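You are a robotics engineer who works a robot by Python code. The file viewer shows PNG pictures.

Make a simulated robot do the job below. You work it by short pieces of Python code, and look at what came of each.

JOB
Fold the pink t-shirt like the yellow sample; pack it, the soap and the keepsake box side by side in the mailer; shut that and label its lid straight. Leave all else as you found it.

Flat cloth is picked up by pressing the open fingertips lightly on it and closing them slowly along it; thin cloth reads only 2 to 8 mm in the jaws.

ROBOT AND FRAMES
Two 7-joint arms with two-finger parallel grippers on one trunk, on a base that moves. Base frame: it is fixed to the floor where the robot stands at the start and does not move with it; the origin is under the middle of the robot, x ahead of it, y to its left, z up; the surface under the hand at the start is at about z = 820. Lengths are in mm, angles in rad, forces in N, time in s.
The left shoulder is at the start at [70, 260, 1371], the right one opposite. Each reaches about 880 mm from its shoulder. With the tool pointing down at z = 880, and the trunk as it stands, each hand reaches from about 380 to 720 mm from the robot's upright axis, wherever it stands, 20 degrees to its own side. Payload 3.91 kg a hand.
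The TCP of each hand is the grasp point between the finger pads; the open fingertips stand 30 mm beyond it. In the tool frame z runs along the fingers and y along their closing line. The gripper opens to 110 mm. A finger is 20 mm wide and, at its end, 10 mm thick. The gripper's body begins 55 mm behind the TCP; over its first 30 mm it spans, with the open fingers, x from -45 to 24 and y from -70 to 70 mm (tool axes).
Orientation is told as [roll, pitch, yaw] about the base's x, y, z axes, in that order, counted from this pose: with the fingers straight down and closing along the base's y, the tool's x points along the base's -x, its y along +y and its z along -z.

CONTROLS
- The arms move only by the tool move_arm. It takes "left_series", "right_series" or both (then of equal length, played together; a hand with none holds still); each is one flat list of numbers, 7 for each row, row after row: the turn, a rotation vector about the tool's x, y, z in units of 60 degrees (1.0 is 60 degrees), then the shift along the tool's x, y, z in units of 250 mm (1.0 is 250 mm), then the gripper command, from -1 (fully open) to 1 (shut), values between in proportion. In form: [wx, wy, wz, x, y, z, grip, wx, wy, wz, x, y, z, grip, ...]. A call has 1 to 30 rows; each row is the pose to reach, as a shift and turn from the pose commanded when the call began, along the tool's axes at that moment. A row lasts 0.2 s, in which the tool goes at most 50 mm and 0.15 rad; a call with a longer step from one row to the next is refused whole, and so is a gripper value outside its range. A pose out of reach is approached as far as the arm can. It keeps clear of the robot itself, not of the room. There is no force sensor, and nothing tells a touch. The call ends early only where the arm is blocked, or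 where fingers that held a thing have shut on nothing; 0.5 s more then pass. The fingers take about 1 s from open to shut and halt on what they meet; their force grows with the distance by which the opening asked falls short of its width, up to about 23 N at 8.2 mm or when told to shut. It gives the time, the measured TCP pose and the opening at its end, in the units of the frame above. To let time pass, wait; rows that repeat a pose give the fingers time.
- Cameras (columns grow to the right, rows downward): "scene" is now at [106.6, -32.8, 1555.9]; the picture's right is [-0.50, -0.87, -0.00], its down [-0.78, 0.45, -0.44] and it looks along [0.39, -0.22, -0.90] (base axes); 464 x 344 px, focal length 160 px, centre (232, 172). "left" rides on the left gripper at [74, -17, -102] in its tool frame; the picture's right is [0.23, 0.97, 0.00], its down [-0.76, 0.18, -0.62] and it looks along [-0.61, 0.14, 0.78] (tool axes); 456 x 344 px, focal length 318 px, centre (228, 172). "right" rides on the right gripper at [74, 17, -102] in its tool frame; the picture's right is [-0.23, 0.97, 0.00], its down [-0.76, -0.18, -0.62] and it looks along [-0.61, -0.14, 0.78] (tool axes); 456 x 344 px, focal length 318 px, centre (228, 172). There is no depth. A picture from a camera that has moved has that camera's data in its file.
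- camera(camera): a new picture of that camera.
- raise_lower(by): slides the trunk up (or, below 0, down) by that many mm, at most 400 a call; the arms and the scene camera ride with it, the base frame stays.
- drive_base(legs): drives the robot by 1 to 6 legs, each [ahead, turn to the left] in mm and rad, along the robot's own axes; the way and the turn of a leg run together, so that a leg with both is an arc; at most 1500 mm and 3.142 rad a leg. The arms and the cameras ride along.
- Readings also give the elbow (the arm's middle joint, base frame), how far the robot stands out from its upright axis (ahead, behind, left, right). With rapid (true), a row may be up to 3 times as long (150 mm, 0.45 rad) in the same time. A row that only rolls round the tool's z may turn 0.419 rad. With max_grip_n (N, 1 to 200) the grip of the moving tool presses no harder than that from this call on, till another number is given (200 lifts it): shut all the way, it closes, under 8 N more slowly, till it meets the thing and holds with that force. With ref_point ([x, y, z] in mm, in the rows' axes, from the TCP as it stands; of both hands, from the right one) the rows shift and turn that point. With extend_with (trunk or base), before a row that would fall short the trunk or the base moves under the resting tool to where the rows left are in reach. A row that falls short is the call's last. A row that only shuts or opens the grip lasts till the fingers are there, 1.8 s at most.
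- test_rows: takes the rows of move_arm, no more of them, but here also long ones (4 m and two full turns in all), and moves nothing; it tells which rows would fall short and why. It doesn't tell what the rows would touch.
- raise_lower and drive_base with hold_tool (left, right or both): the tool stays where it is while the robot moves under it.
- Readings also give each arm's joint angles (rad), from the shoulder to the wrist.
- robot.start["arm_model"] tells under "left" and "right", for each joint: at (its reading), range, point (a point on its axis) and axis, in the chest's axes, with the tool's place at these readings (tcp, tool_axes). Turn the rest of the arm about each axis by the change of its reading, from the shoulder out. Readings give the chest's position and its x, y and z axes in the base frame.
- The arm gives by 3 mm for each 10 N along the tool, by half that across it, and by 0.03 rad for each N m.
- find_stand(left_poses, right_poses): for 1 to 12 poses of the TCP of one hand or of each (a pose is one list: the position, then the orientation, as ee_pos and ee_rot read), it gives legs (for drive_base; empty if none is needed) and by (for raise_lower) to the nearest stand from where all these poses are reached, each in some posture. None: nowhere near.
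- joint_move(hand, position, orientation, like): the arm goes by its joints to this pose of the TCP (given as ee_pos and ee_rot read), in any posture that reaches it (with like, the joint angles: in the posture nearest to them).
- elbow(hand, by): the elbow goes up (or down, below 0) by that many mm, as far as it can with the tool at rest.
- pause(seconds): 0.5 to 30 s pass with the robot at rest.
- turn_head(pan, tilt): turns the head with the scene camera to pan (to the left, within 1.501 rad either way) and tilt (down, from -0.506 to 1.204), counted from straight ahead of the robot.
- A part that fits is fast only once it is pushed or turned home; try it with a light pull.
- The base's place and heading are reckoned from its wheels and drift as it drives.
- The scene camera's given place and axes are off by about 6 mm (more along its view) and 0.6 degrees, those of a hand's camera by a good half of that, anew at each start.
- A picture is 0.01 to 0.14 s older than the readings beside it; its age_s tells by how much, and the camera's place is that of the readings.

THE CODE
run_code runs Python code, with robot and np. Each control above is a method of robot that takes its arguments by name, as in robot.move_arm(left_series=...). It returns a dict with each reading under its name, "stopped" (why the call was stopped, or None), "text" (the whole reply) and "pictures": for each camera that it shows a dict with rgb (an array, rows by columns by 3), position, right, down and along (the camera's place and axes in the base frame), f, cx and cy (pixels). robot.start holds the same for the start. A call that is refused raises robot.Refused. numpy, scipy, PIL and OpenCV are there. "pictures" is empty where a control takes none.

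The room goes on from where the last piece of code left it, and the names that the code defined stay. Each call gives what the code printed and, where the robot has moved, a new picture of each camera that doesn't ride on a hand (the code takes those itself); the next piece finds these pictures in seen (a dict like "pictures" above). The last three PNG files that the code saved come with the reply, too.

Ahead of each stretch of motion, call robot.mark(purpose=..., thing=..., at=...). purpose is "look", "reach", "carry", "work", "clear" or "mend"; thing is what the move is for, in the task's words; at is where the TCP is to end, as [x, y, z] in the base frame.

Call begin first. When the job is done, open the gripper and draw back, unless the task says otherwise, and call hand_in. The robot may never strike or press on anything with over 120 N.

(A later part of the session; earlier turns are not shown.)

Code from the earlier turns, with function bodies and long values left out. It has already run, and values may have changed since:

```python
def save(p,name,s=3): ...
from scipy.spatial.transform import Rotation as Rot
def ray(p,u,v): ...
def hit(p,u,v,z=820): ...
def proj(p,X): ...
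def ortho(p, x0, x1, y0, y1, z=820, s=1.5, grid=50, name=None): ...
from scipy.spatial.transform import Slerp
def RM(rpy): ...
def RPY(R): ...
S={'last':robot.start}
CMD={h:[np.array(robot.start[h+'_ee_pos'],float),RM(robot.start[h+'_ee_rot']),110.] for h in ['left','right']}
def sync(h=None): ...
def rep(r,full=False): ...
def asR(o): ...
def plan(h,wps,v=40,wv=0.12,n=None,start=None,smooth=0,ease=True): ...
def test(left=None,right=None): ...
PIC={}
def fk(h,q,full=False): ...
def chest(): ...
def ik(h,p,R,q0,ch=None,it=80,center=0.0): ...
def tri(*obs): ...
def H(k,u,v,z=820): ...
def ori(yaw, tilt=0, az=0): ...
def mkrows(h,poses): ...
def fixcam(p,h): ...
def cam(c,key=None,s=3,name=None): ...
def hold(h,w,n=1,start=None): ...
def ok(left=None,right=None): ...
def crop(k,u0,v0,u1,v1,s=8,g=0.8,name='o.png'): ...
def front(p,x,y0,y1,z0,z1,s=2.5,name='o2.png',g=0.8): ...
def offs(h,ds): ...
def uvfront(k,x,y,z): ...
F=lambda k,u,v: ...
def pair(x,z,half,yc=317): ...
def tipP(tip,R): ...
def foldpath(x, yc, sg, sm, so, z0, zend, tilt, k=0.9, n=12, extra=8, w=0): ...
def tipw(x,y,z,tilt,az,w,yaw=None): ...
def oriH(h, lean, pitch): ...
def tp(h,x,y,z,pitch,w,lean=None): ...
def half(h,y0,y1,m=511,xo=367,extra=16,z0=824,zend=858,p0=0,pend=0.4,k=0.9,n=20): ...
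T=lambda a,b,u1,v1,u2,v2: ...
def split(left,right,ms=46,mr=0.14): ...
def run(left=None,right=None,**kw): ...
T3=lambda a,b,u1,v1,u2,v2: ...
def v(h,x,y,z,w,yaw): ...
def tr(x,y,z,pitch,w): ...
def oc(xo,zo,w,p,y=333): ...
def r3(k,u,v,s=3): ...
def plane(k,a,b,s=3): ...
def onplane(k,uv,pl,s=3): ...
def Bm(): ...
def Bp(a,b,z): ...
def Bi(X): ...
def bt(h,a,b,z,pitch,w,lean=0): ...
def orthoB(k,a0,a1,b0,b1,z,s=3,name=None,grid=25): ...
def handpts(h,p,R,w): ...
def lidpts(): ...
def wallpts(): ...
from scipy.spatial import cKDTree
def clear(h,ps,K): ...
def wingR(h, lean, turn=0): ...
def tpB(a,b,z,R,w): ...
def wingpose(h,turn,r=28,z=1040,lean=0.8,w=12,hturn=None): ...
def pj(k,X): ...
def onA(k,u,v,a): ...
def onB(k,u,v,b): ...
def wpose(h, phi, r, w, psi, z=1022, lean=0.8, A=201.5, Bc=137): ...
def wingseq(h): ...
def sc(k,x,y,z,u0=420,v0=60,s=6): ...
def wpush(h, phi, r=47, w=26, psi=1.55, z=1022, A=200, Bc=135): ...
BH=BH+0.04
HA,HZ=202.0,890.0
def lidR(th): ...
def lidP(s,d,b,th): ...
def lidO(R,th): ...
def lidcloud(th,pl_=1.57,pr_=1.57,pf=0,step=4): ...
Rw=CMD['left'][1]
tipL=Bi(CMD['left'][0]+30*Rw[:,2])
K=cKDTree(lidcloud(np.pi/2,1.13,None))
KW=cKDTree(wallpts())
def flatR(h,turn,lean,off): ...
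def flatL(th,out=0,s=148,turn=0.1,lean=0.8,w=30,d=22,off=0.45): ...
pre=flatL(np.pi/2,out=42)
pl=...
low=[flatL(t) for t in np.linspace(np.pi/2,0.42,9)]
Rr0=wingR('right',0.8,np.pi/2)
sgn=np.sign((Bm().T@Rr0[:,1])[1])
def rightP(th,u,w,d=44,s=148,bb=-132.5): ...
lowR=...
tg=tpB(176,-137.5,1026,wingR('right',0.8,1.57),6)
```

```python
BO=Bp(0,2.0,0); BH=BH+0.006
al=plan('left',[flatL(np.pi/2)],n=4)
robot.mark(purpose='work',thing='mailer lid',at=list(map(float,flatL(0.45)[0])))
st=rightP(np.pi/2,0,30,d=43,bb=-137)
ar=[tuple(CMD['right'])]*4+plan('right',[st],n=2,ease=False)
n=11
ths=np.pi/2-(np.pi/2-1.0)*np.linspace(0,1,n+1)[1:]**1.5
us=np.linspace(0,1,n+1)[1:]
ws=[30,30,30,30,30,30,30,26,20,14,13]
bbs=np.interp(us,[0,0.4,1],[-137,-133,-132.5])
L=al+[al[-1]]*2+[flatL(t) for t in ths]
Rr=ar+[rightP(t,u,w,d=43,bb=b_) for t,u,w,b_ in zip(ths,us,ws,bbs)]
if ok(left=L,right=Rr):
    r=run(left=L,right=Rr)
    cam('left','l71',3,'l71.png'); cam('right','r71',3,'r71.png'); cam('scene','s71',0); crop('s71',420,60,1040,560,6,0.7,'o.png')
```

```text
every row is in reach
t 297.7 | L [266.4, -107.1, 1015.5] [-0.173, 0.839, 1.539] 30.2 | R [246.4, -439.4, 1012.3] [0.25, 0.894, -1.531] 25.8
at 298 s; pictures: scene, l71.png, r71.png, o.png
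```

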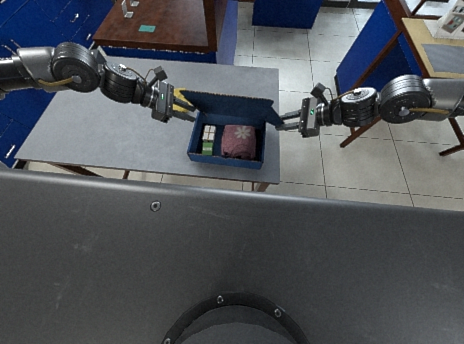

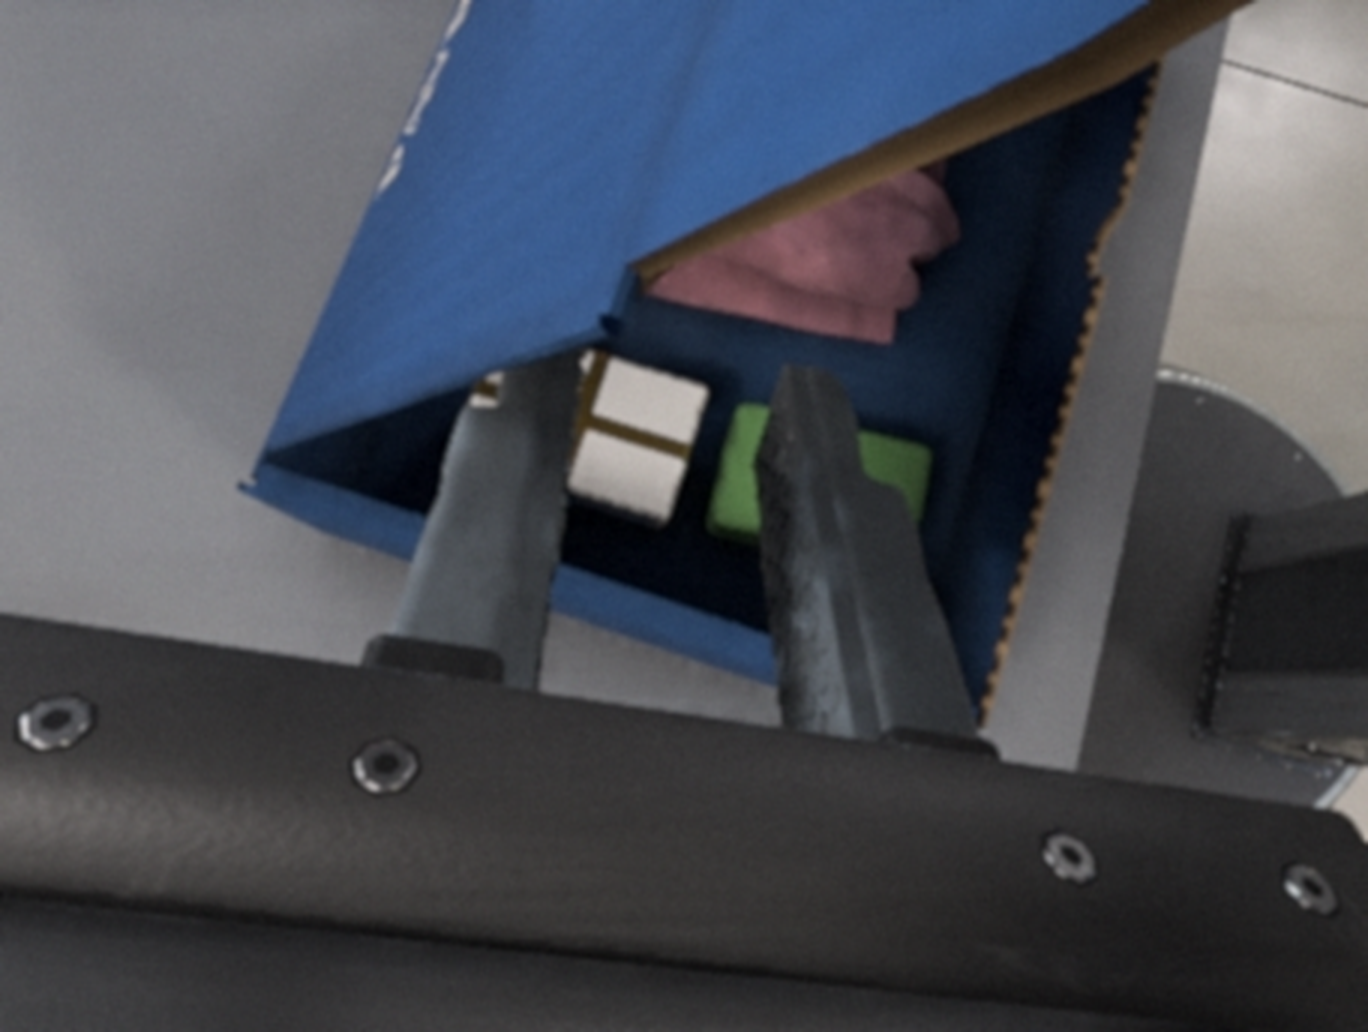

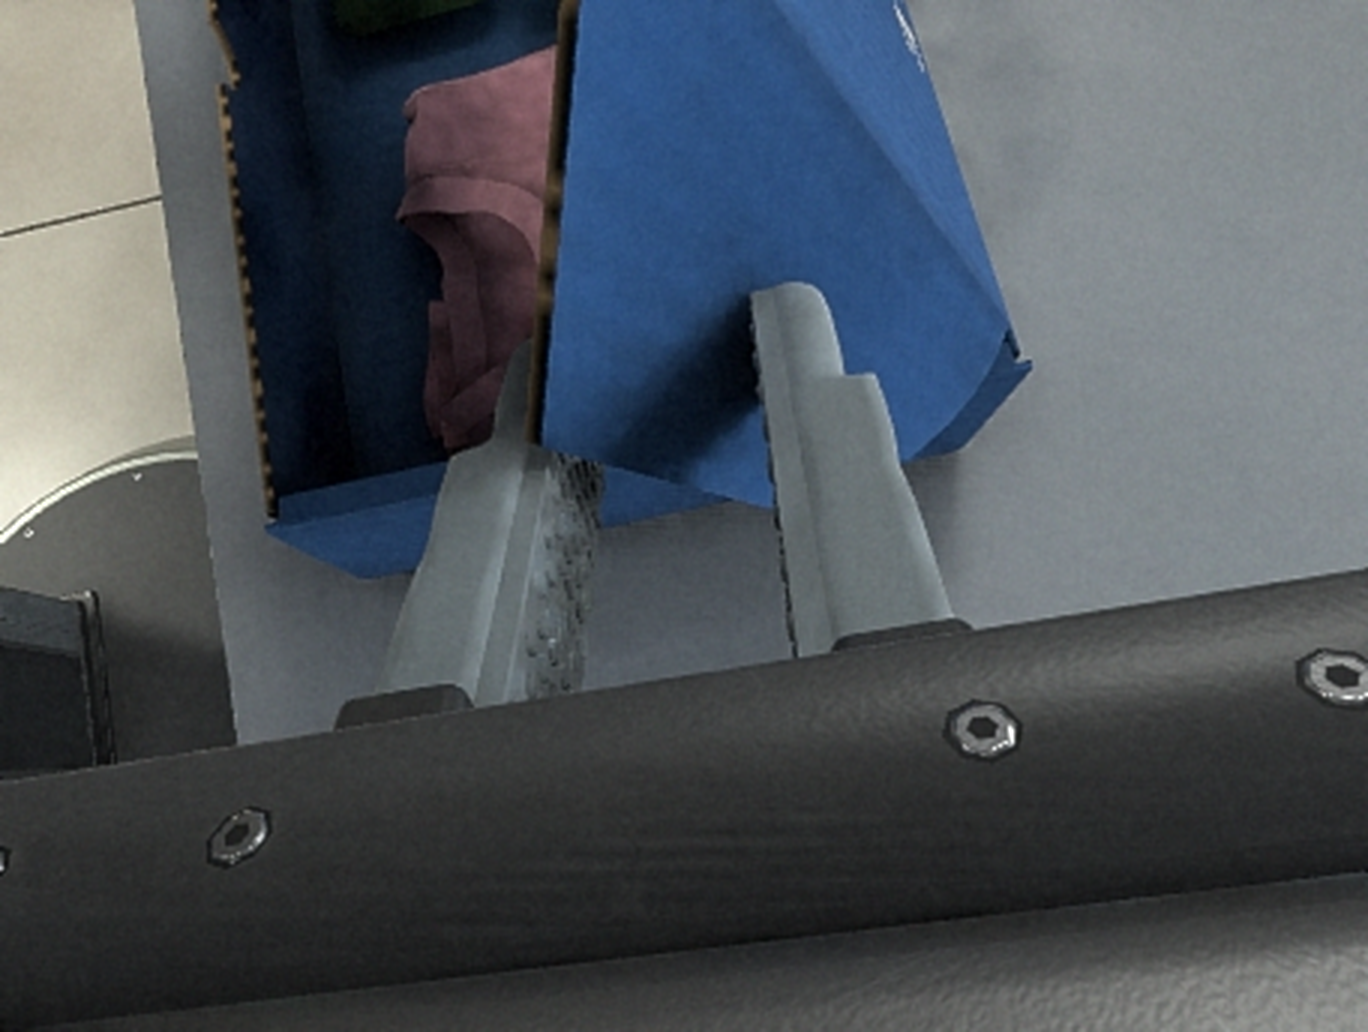

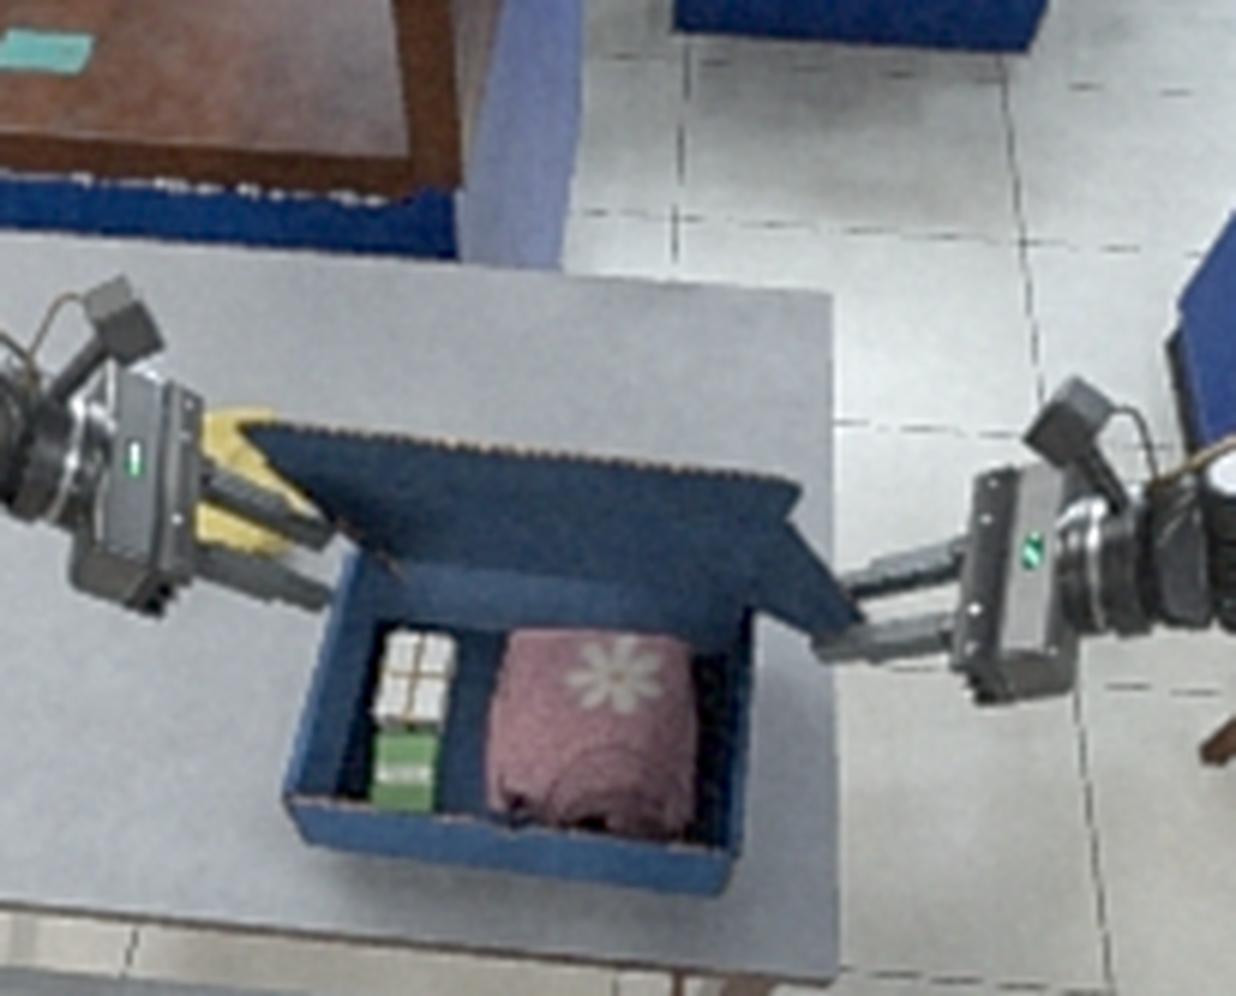

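```python
print([tuple(map(float,Bi(sc('s71',*p)))) for p in [(286,797,890),(740,852,890),(305,842,821),(724,895,821)]])
print('L: top back',Bi(H('l71',238,487,890)),'hinge',Bi(H('l71',265,460,892)),'front rim',Bi(H('l71',980,725,890)),Bi(H('l71',1155,70,890)),'notch',Bi(H('l71',1095,262,890)))
print('R: top back',Bi(H('r71',1030,365,890)),'hinge',Bi(H('r71',1010,333,892)),'front corner',Bi(H('r71',268,528,890)),'rim',Bi(H('r71',222,88,890)))
for b in (168,172,176): 
    q=onB('l71',608,322,b); print('lid corner',q,np.hypot(200-q[0],q[2]-890),np.arctan2(q[2]-890,200-q[0]))
X,e=tri(('r71',535,443),('s71',420+866/2,60+620/2)); print('right wing tip',Bi(X),e)
for h in ('left','right'):
    p,R,w=CMD[h]; w=30 if h=='left' else 25.8
    print(h,[tuple(map(float,Bi(p+R@np.array([10,y,30.])))) for y in (w/2,-w/2)])
```

```text
[(12.2, 188.3, 890.0), (-12.0, -112.0, 890.0), (12.0, 192.4, 821.0), (-13.5, -113.0, 821.0)]
L: top back [210.7 166.3 890. ] hinge [205.5 157.8 892. ] front rim [  5.8 178.5 890. ] [-10.1 -25.6 890. ] notch [ -2.4  41.1 890. ]
R: top back [ 181.7 -127.9  890. ] hinge [ 179.2 -118.3  892. ] front corner [ -24.4 -110.3  890. ] rim [-11.9  26.8 890. ]
lid corner [ 105.3  168.  1078.9] 211.3085421841721 1.1060905171308768
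lid corner [ 104.   172.  1089.4] 221.30603245280062 1.1221031405090678
lid corner [ 102.6  176.  1100. ] 231.48814224491068 1.1365179282554185
right wing tip [  62.2 -158.5 1028. ] [2.9, 2.9]
left [(88.7, 135.0, 1000.9), (118.4, 137.7, 1004.4)]
right [(92.2, -133.3, 992.0), (66.7, -130.1, 989.1)]
at 298 s; pictures: none, as the robot has not moved
```

```python
hc=Bp(192.4,19.8,0); BH=BH-0.085; BO=hc-Bm()@np.array([HA,0,0.]); print(BO,BH)
def edgeR(th,tilt=0.0):
    # left tool points inward (-b), closing normal to the lid, camera toward the hinge
    z=np.array([0,-np.cos(tilt),-np.sin(tilt)]); x=np.array([0,np.sin(tilt),-np.cos(tilt)]); y=np.cross(z,x)
    return Bm()@lidR(th)@np.stack([x,y,z],1)
def edgeP(th,b,d,w,s=160,tilt=0.15):
    R=edgeR(th,tilt); return (tipP(lidP(s,d,b,th),R),R,w)
TH=1.07
p0,R0,w0=CMD['left']
out=(p0+Bm()@np.array([-4,62,12.]),R0,36)
pre=edgeP(TH,205,10,52)
print('rot',Rot.from_matrix(R0.T@pre[1]).as_rotvec())
midR=R0@Rot.from_rotvec(Rot.from_matrix(R0.T@pre[1]).as_rotvec()*0.5).as_matrix()
print('mid camera dir',Bm().T@midR[:,0])
pl=plan('left',[out,pre],v=35,wv=0.14,smooth=0.8)
seq=pl[::2]+[edgeP(t,102,1.5,6) for t in np.linspace(TH,0.2,8)]
print(len(pl)); print(ok(left=seq))
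KW=cKDTree(wallpts()); K=cKDTree(lidcloud(TH,1.13,0.85))
print(clear('left',pl,K)); print(clear('left',seq[-8:],KW),[int(handpts('left',*q)[:,2].min()) for q in seq[-8:]])
print(S['last'].keys())
```

```text
[ 161.23347047 -237.64167705    0.        ] -0.081
rot [-0.83261121  0.01017744 -2.59441538]
mid camera dir [ 0.96656926 -0.18978845  0.17240709]
23
every row is in reach
True
[1, 3, 2, 4, 6, 8, 10, 13, 15, 17, 20, 23, 26, 30, 33, 38, 41, 41, 41, 42, 41, 41, 41]
[103, 87, 71, 56, 43, 36, 31, 12] [948, 939, 928, 917, 905, 890, 869, 849]
dict_keys(['stopped', 'text', 'time', 'left_ee_pos', 'left_ee_rot', 'left_gripper_width', 'left_joint angles', 'left_elbow', 'right_ee_pos', 'right_ee_rot', 'right_gripper_width', 'right_joint angles', 'right_elbow', "left joints allow a turn about the tool's z of", "right joints allow a turn about the tool's z of", 'trunk travel left (down, up)', 'robot x, y, heading', 'stands out', 'chest position', 'chest axes', 'head pan, tilt', 'pictures'])
at 298 s; pictures: scene
```

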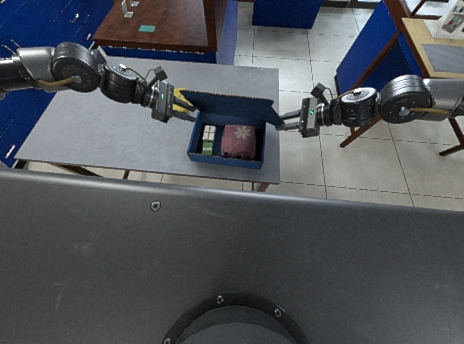

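```python
out=(p0+Bm()@np.array([-3,66,10.]),R0@Rot.from_rotvec([-0.03,0,-0.1]).as_matrix(),36)
pre=edgeP(TH,200,10,52)
pl=plan('left',[out],n=3,ease=False)
pl+=plan('left',[pre],start=pl[-1],v=35,wv=0.145,ease=False)
print(len(pl),clear('left',pl,K))
if ok(left=pl):
    robot.mark(purpose='mend',thing='mailer lid',at=list(map(float,edgeP(TH,102,1.5,6)[0])))
    r=run(left=pl)
    cam('left','l72',3,'l72.png'); cam('right','r72',3,'r72.png'); cam('scene','s72',0); crop('s72',420,60,1040,560,6,0.7,'o.png')
```

```text
22 [1, 0, 5, 6, 8, 9, 11, 14, 16, 17, 20, 22, 26, 29, 33, 37, 38, 38, 38, 37, 37, 36]
every row is in reach
t 303.4 | L [292.7, -17.4, 1030.0] [1.309, -1.049, -2.923] 52.1 | R [245.2, -436.8, 1009.6] [0.241, 0.883, -1.524] 23.8
at 303 s; pictures: scene, l72.png, r72.png, o.png
```

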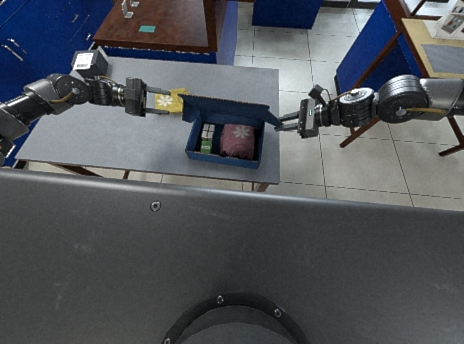

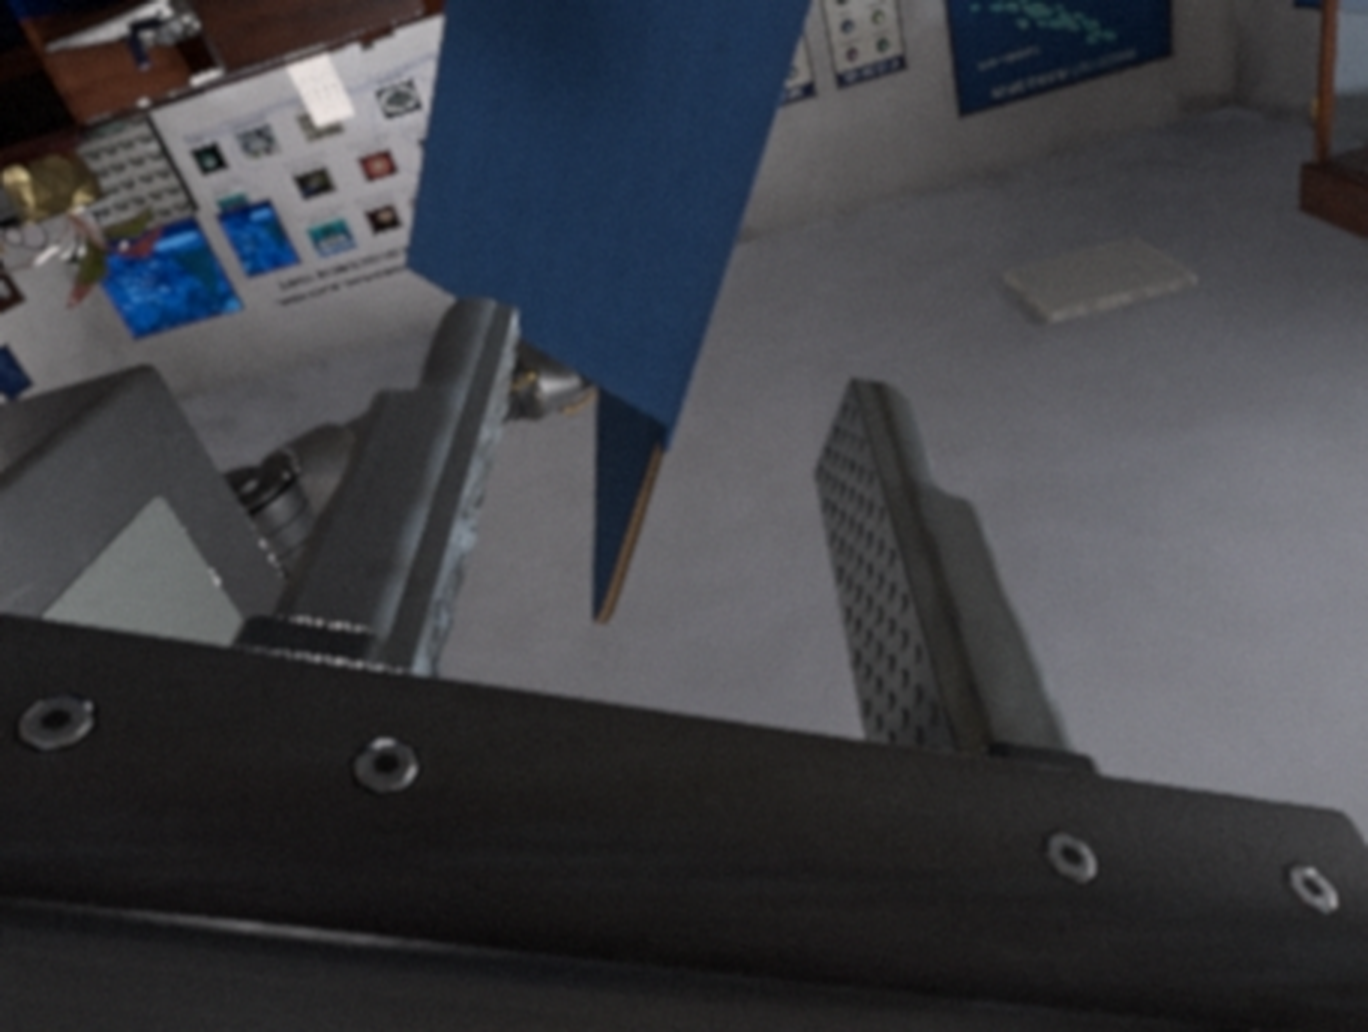

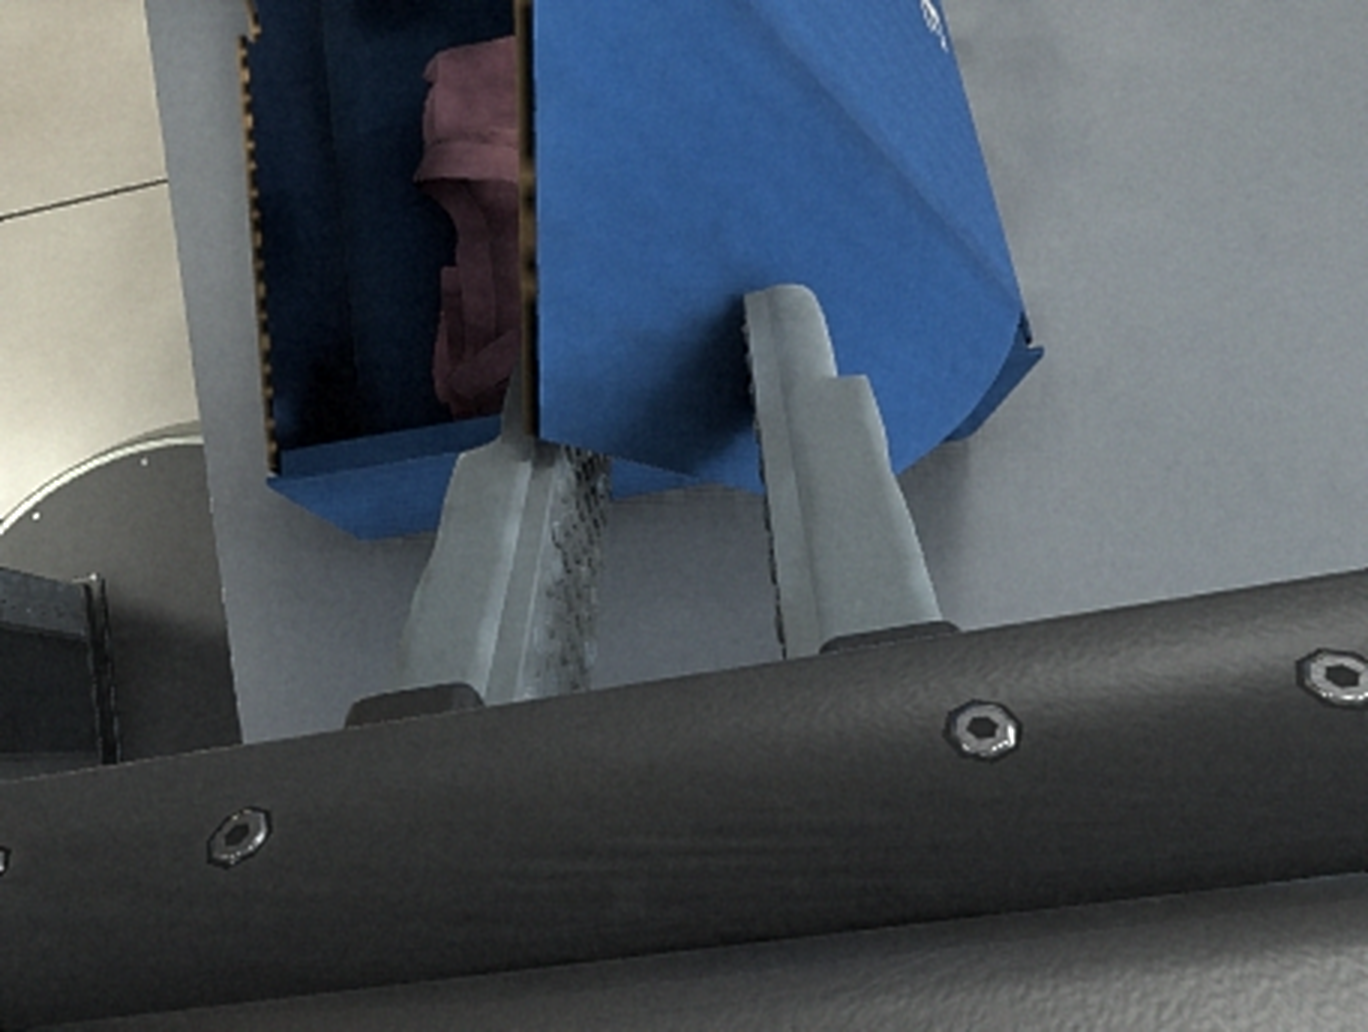

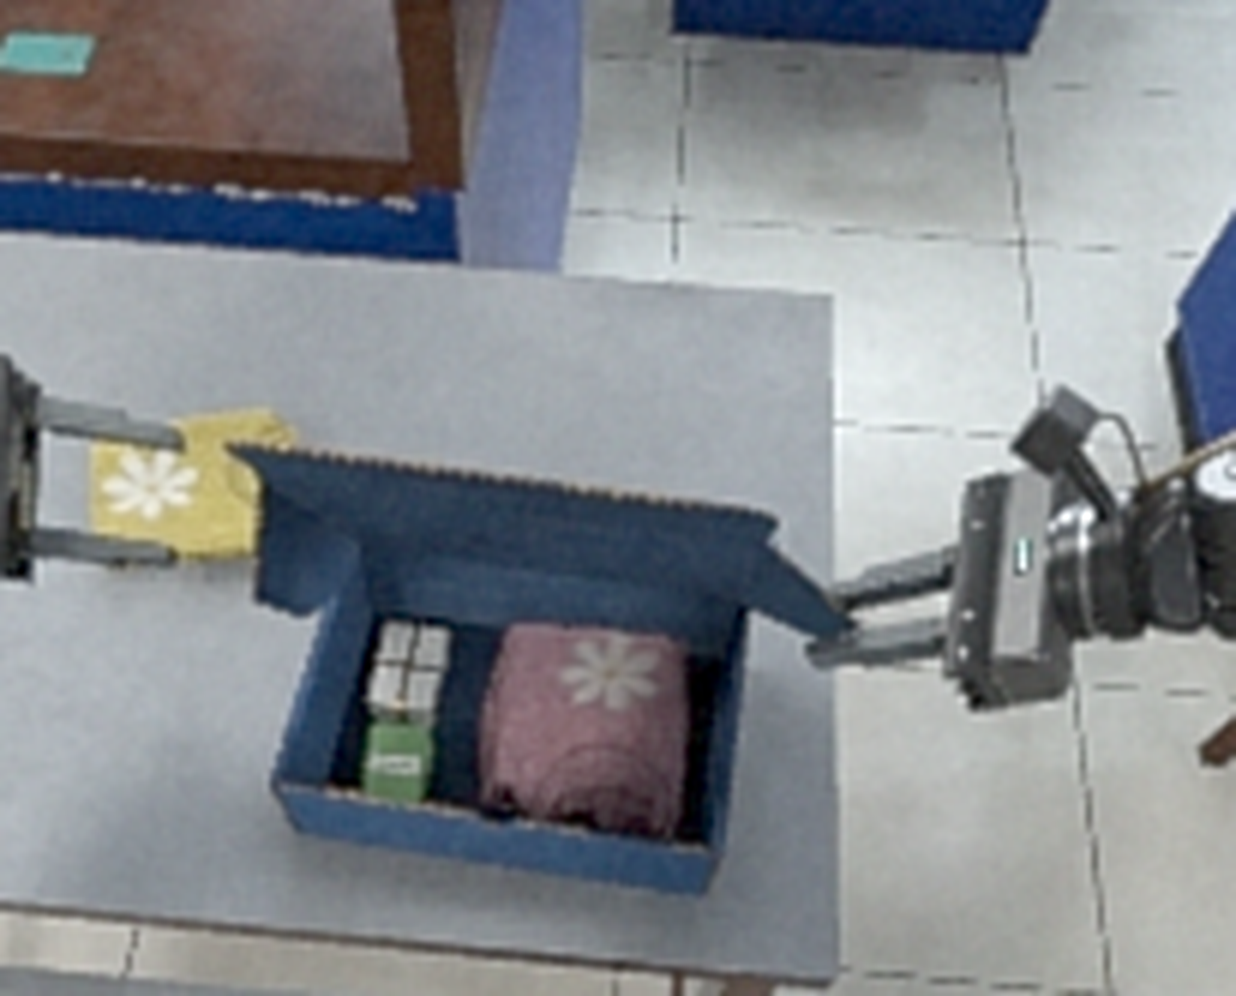

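```python
print(CMD['right'][0],RPY(CMD['right'][1]),CMD['right'][2],S['last']['right_ee_pos'],S['last']['right_ee_rot'])
print(CMD['left'][0],S['last']['left_ee_pos'],S['last']['chest position'])
print([tuple(map(float,Bi(sc('s72',*p)))) for p in [(273,781,890),(724,852,890),(297,830,821),(709,894,821)]])
print('prev',[tuple(map(float,Bi(sc('s71',*p)))) for p in [(286,797,890),(740,852,890),(305,842,821),(724,895,821)]])
print('R: top back',Bi(H('r72',1043,350,890)),'front corner',Bi(H('r72',270,483,890)),'rim',Bi(H('r72',243,38,890)))
print('R prev',Bi(H('r71',1030,365,890)),Bi(H('r71',268,528,890)),Bi(H('r71',222,88,890)))
X,e=tri(('l72',408,265),('s72',420+256/2,60+600/2)); print('left wing tip',Bi(X),e)
for b in (140,145,150): print('corner',onB('l72',668,448,b),'crease',onB('l72',812,0,b),'flap',onB('l72',603,620,b-8))
```

```text
[ 245.2933226  -434.98186097 1002.00057379] [-0.04453133  0.23116791  2.91890283] 13.0 [245.2, -436.8, 1009.6] [0.241, 0.883, -1.524]
[ 293.69689028  -17.97613391 1029.48345455] [292.7, -17.4, 1030.0] [-218.6, -282.5, 1276.1]
[(19.7, 165.3, 890.0), (9.2, -138.3, 890.0), (17.2, 165.9, 821.0), (8.3, -138.9, 821.0)]
prev [(8.1, 152.6, 890.0), (9.5, -148.7, 890.0), (7.6, 156.7, 821.0), (8.1, -149.8, 821.0)]
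R: top back [ 204.4 -140.1  890. ] front corner [  -3.6 -133.9  890. ] rim [  2.    5.3 890. ]
R prev [ 203.9 -148.   890. ] [  -3.  -148.1  890. ] [ -2.2 -10.4 890. ]
left wing tip [  66.2  154.3 1009.7] [5.0, 5.0]
corner [  98.4  140.  1067.8] crease [151.2 140.  984.7] flap [  65.4  132.  1117. ]
corner [  99.   145.  1065.4] crease [150.6 145.  984.4] flap [  66.8  137.  1113.6]
corner [  99.6  150.  1063. ] crease [149.9 150.  984. ] flap [  68.1  142.  1110.1]
at 303 s; pictures: none, as the robot has not moved
```

```python
Rm=RM(S['last']['right_ee_rot']); print(Rot.from_matrix(CMD['right'][1].T@Rm).as_rotvec(), np.array(S['last']['right_ee_pos'])-CMD['right'][0])
print(CMD['right'][1].round(2),Rm.round(2))
print(S['last']['text'])
```

```text
[ 0.74796275  0.52602421 -1.53187948] [-0.0933226  -1.81813903  7.59942621]
[[-0.01  0.99  0.17]
 [ 0.65 -0.12  0.75]
 [ 0.76  0.12 -0.64]] [[-0.8  -0.1  -0.59]
 [-0.46  0.73  0.51]
 [ 0.38  0.68 -0.63]]
time: 303.4
left_ee_pos: [292.7, -17.4, 1030.0]
left_ee_rot: [1.309, -1.049, -2.923]
left_gripper_width: 52.1
left_joint angles: [0.888, 1.093, -1.159, 1.583, -0.548, 0.972, 0.271]
left_elbow: [39.0, 291.0, 1160.0]
right_ee_pos: [245.2, -436.8, 1009.6]
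right_ee_rot: [0.241, 0.883, -1.524]
right_gripper_width: 23.8
right_joint angles: [1.604, 0.88, -2.051, 2.112, -0.276, 0.0, -2.03]
right_elbow: [94.0, -829.0, 1270.0]
left joints allow a turn about the tool's z of: [3.84, -3.142]
trunk travel left (down, up): [-785.0, 155.0]
robot x, y, heading: [-214.2, -279.3, -0.04]
stands out: [560.0, 280.0, 660.0, 610.0]
chest position: [-218.6, -282.5, 1276.1]
chest axes: [[0.9992, -0.0401, 0.0012], [0.0401, 0.9992, 0.0003], [-0.0013, -0.0003, 1.0]]
head pan, tilt: [0.098, 1.199]
at 303 s; pictures: none, as the robot has not moved
```

```python
R0=np.diag([-1.,1.,-1.])
print(RPY(CMD['right'][1]),RPY(CMD['left'][1]))
Rm=RM(S['last']['right_ee_rot']); dv=Rot.from_matrix(Rm@CMD['right'][1].T).as_rotvec()
print('rot dev (box axes)',Bm().T@dv,'pos dev',Bm().T@(np.array(S['last']['right_ee_pos'])-CMD['right'][0]))
print([j['range'] for j in robot.start['arm_model']['right']['joints']] if 'joints' in robot.start['arm_model']['right'] else robot.start['arm_model']['right'])
```

```text
[ 0.18003132  0.86795361 -1.55565119] [ 1.30426469 -1.04985383 -2.91762874]
rot dev (box axes) [ 0.01931026 -0.03713044 -0.01516862] pos dev [ 0.05409165 -1.81972875  7.59942621]
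{'at': [-0.85783, 2.15234, 0.27018, 2.23681, -0.81926, -0.07749, 2.53788], 'range': [[-1.15192, 2.96706], [-0.40143, 2.56563], [-2.56563, 2.56563], [0.03491, 2.51327], [-1.46608, 1.46608], [-2.00713, 2.00713], [-3.00197, 3.00197]], 'point': [[69.8, -187.4, 0.1], [69.8, -259.8, 0.2], [117.0, -354.6, 41.0], [251.8, -571.4, 118.1], [363.5, -442.4, -42.2], [358.5, -439.0, -119.5], [358.5, -439.0, -174.5]], 'axis': [[0.0, -1.0, 0.0003], [-0.6542, 0.0002, 0.7563], [0.4154, -0.8356, 0.3596], [0.4344, 0.5295, 0.7286], [0.8204, -0.5664, -0.0775], [0.5682, 0.8229, 0.0003], [0.0001, 0.0003, -1.0]], 'slides': [False, False, False, False, False, False, False], 'tcp': [358.6, -439.0, -309.5], 'tool_axes': [[-1.0, 0.0006, -0.0001], [0.0006, 1.0, 0.0003], [0.0001, 0.0003, -1.0]]}
at 303 s; pictures: none, as the robot has not moved
```

```python
piv=Bp(204.5,-139,0); BH=BH-0.036; BO=piv-Bm()@np.array([204,-147,0.]); print(BO,BH)
TH=0.995
pl=plan('left',[edgeP(TH,150,10,48),edgeP(TH,120,8,46),edgeP(TH,102,1.5,44)],v=24,smooth=0.5)
pr=[(CMD['right'][0]+np.array([0,0,z]),CMD['right'][1],w) for z,w in ((4,17),(7,20))]
print(len(pl))
if ok(left=pl,right=pr):
    r=run(left=pl,right=pr)
    cam('left','l73',3,'l73.png'); cam('right','r73',3,'r73.png'); cam('scene','s73',0); crop('s73',420,60,1040,560,6,0.7,'o.png')
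    print(CMD['right'][0])
```

```text
[ 168.37075586 -222.92374132    0.        ] -0.11699999999999999
5
every row is in reach
t 304.7 | L [293.9, -104.0, 1026.6] [1.342, -0.977, -2.988] 45.3 | R [246.5, -435.8, 1012.5] [0.208, 0.88, -1.543] 23.6
[ 245.2933226  -434.98186097 1009.00057379]
at 305 s; pictures: scene, l73.png, r73.png, o.png
```

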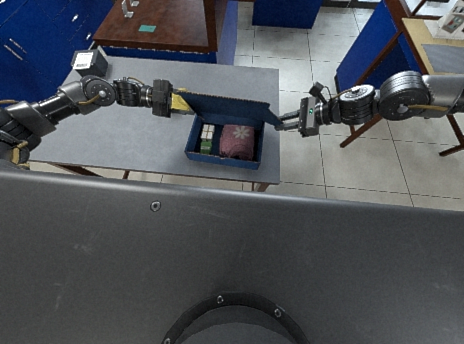

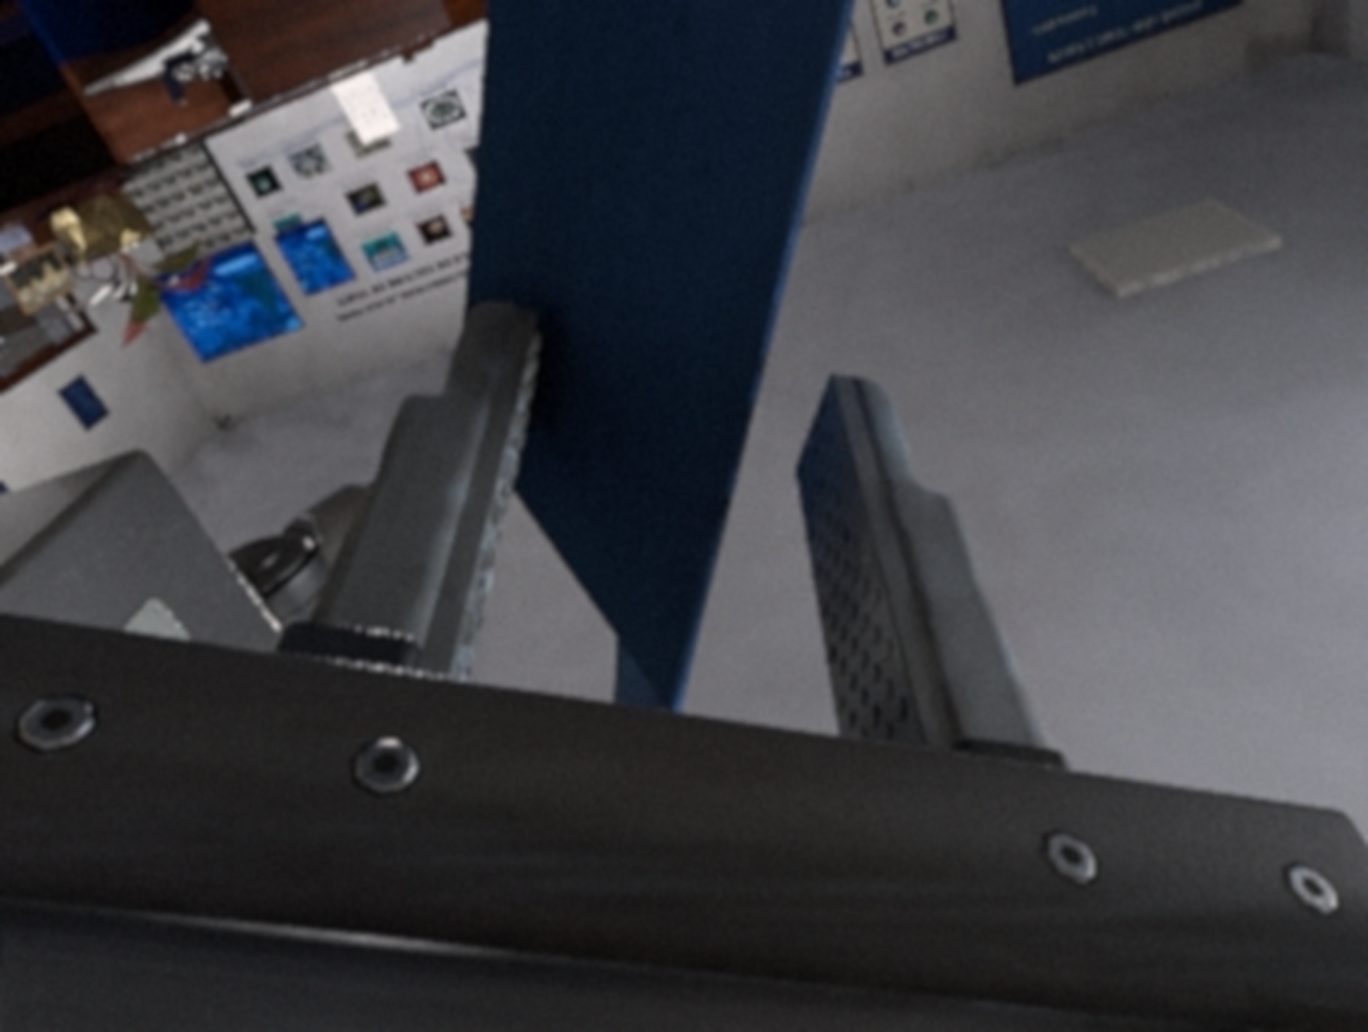

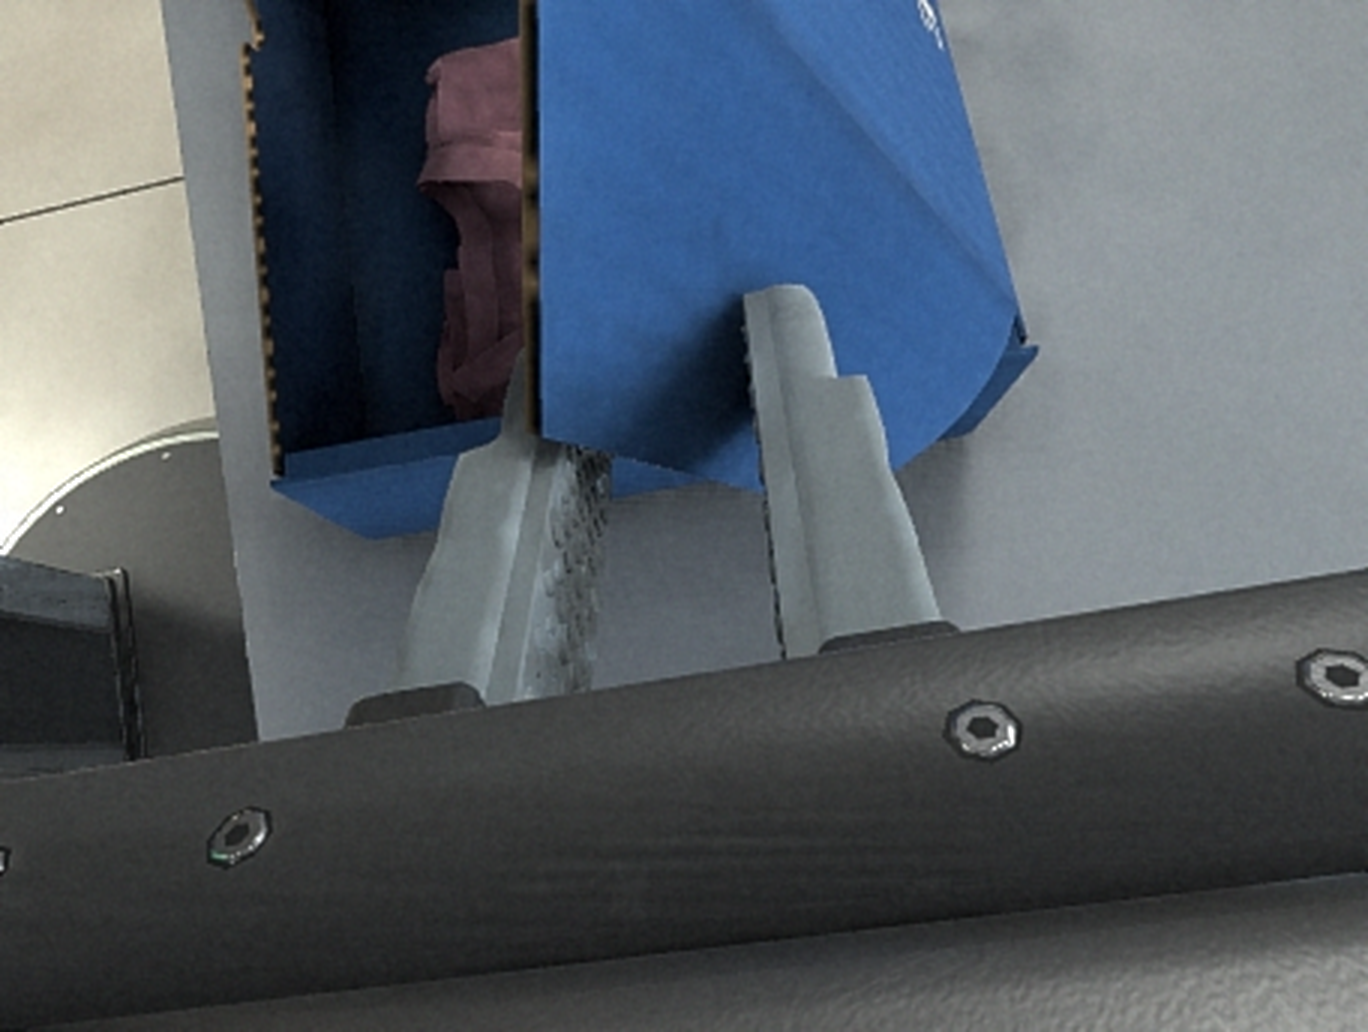

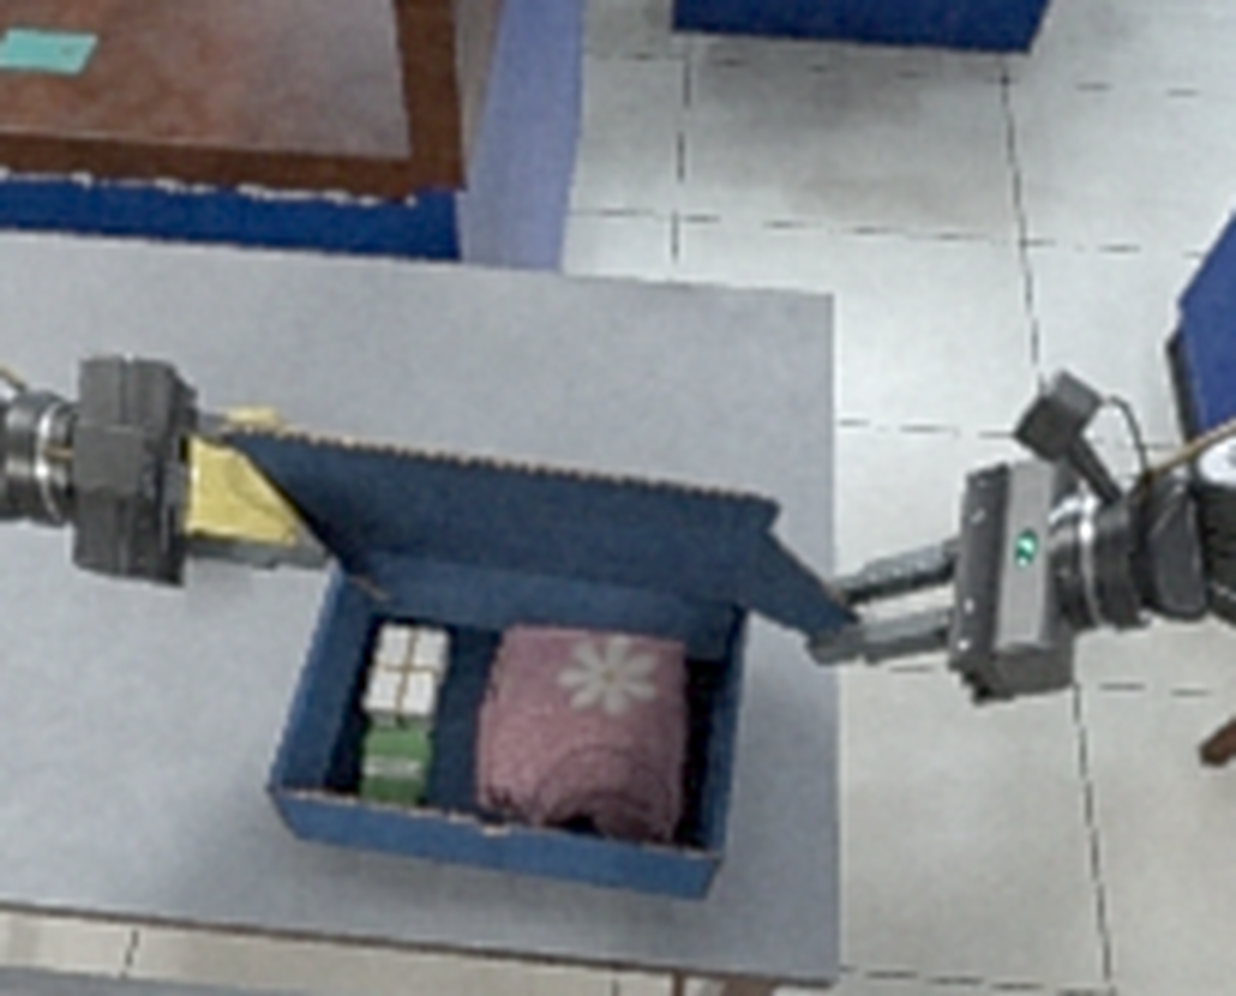

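```python
pR,RR_,_=CMD['right']
farc=pR+RR_@np.array([10,23.6/2,30.])+np.array([0,0,4.5])
w=50
pr=[(farc-RR_@np.array([10,ww/2,30.]),RR_,ww) for ww in (32,42,50)]
r=run(left=hold('left',8,3),right=pr,max_grip_n=12)
r=run(left=hold('left',0))
cam('left','l74',3,'l74.png'); cam('right','r74',3,'r74.png'); cam('scene','s74',0); crop('s74',420,60,1040,560,6,0.7,'o.png')
print(CMD['right'][0],CMD['left'][0])
```

```text
t 305.9 | L [294.2, -104.6, 1028.2] [1.344, -0.976, -2.988] 26.3 | R [232.0, -433.8, 1012.1] [0.183, 0.869, -1.552] 50.3
t 306.8 | L [295.2, -104.8, 1029.1] [1.353, -0.977, -2.995] 16.7 | R [232.3, -433.9, 1011.9] [0.183, 0.869, -1.552] 50.3
[ 232.2808369  -433.37530217 1011.97276991] [ 294.16042923 -105.13918887 1027.14495746]
at 307 s; pictures: scene, l74.png, r74.png, o.png
```

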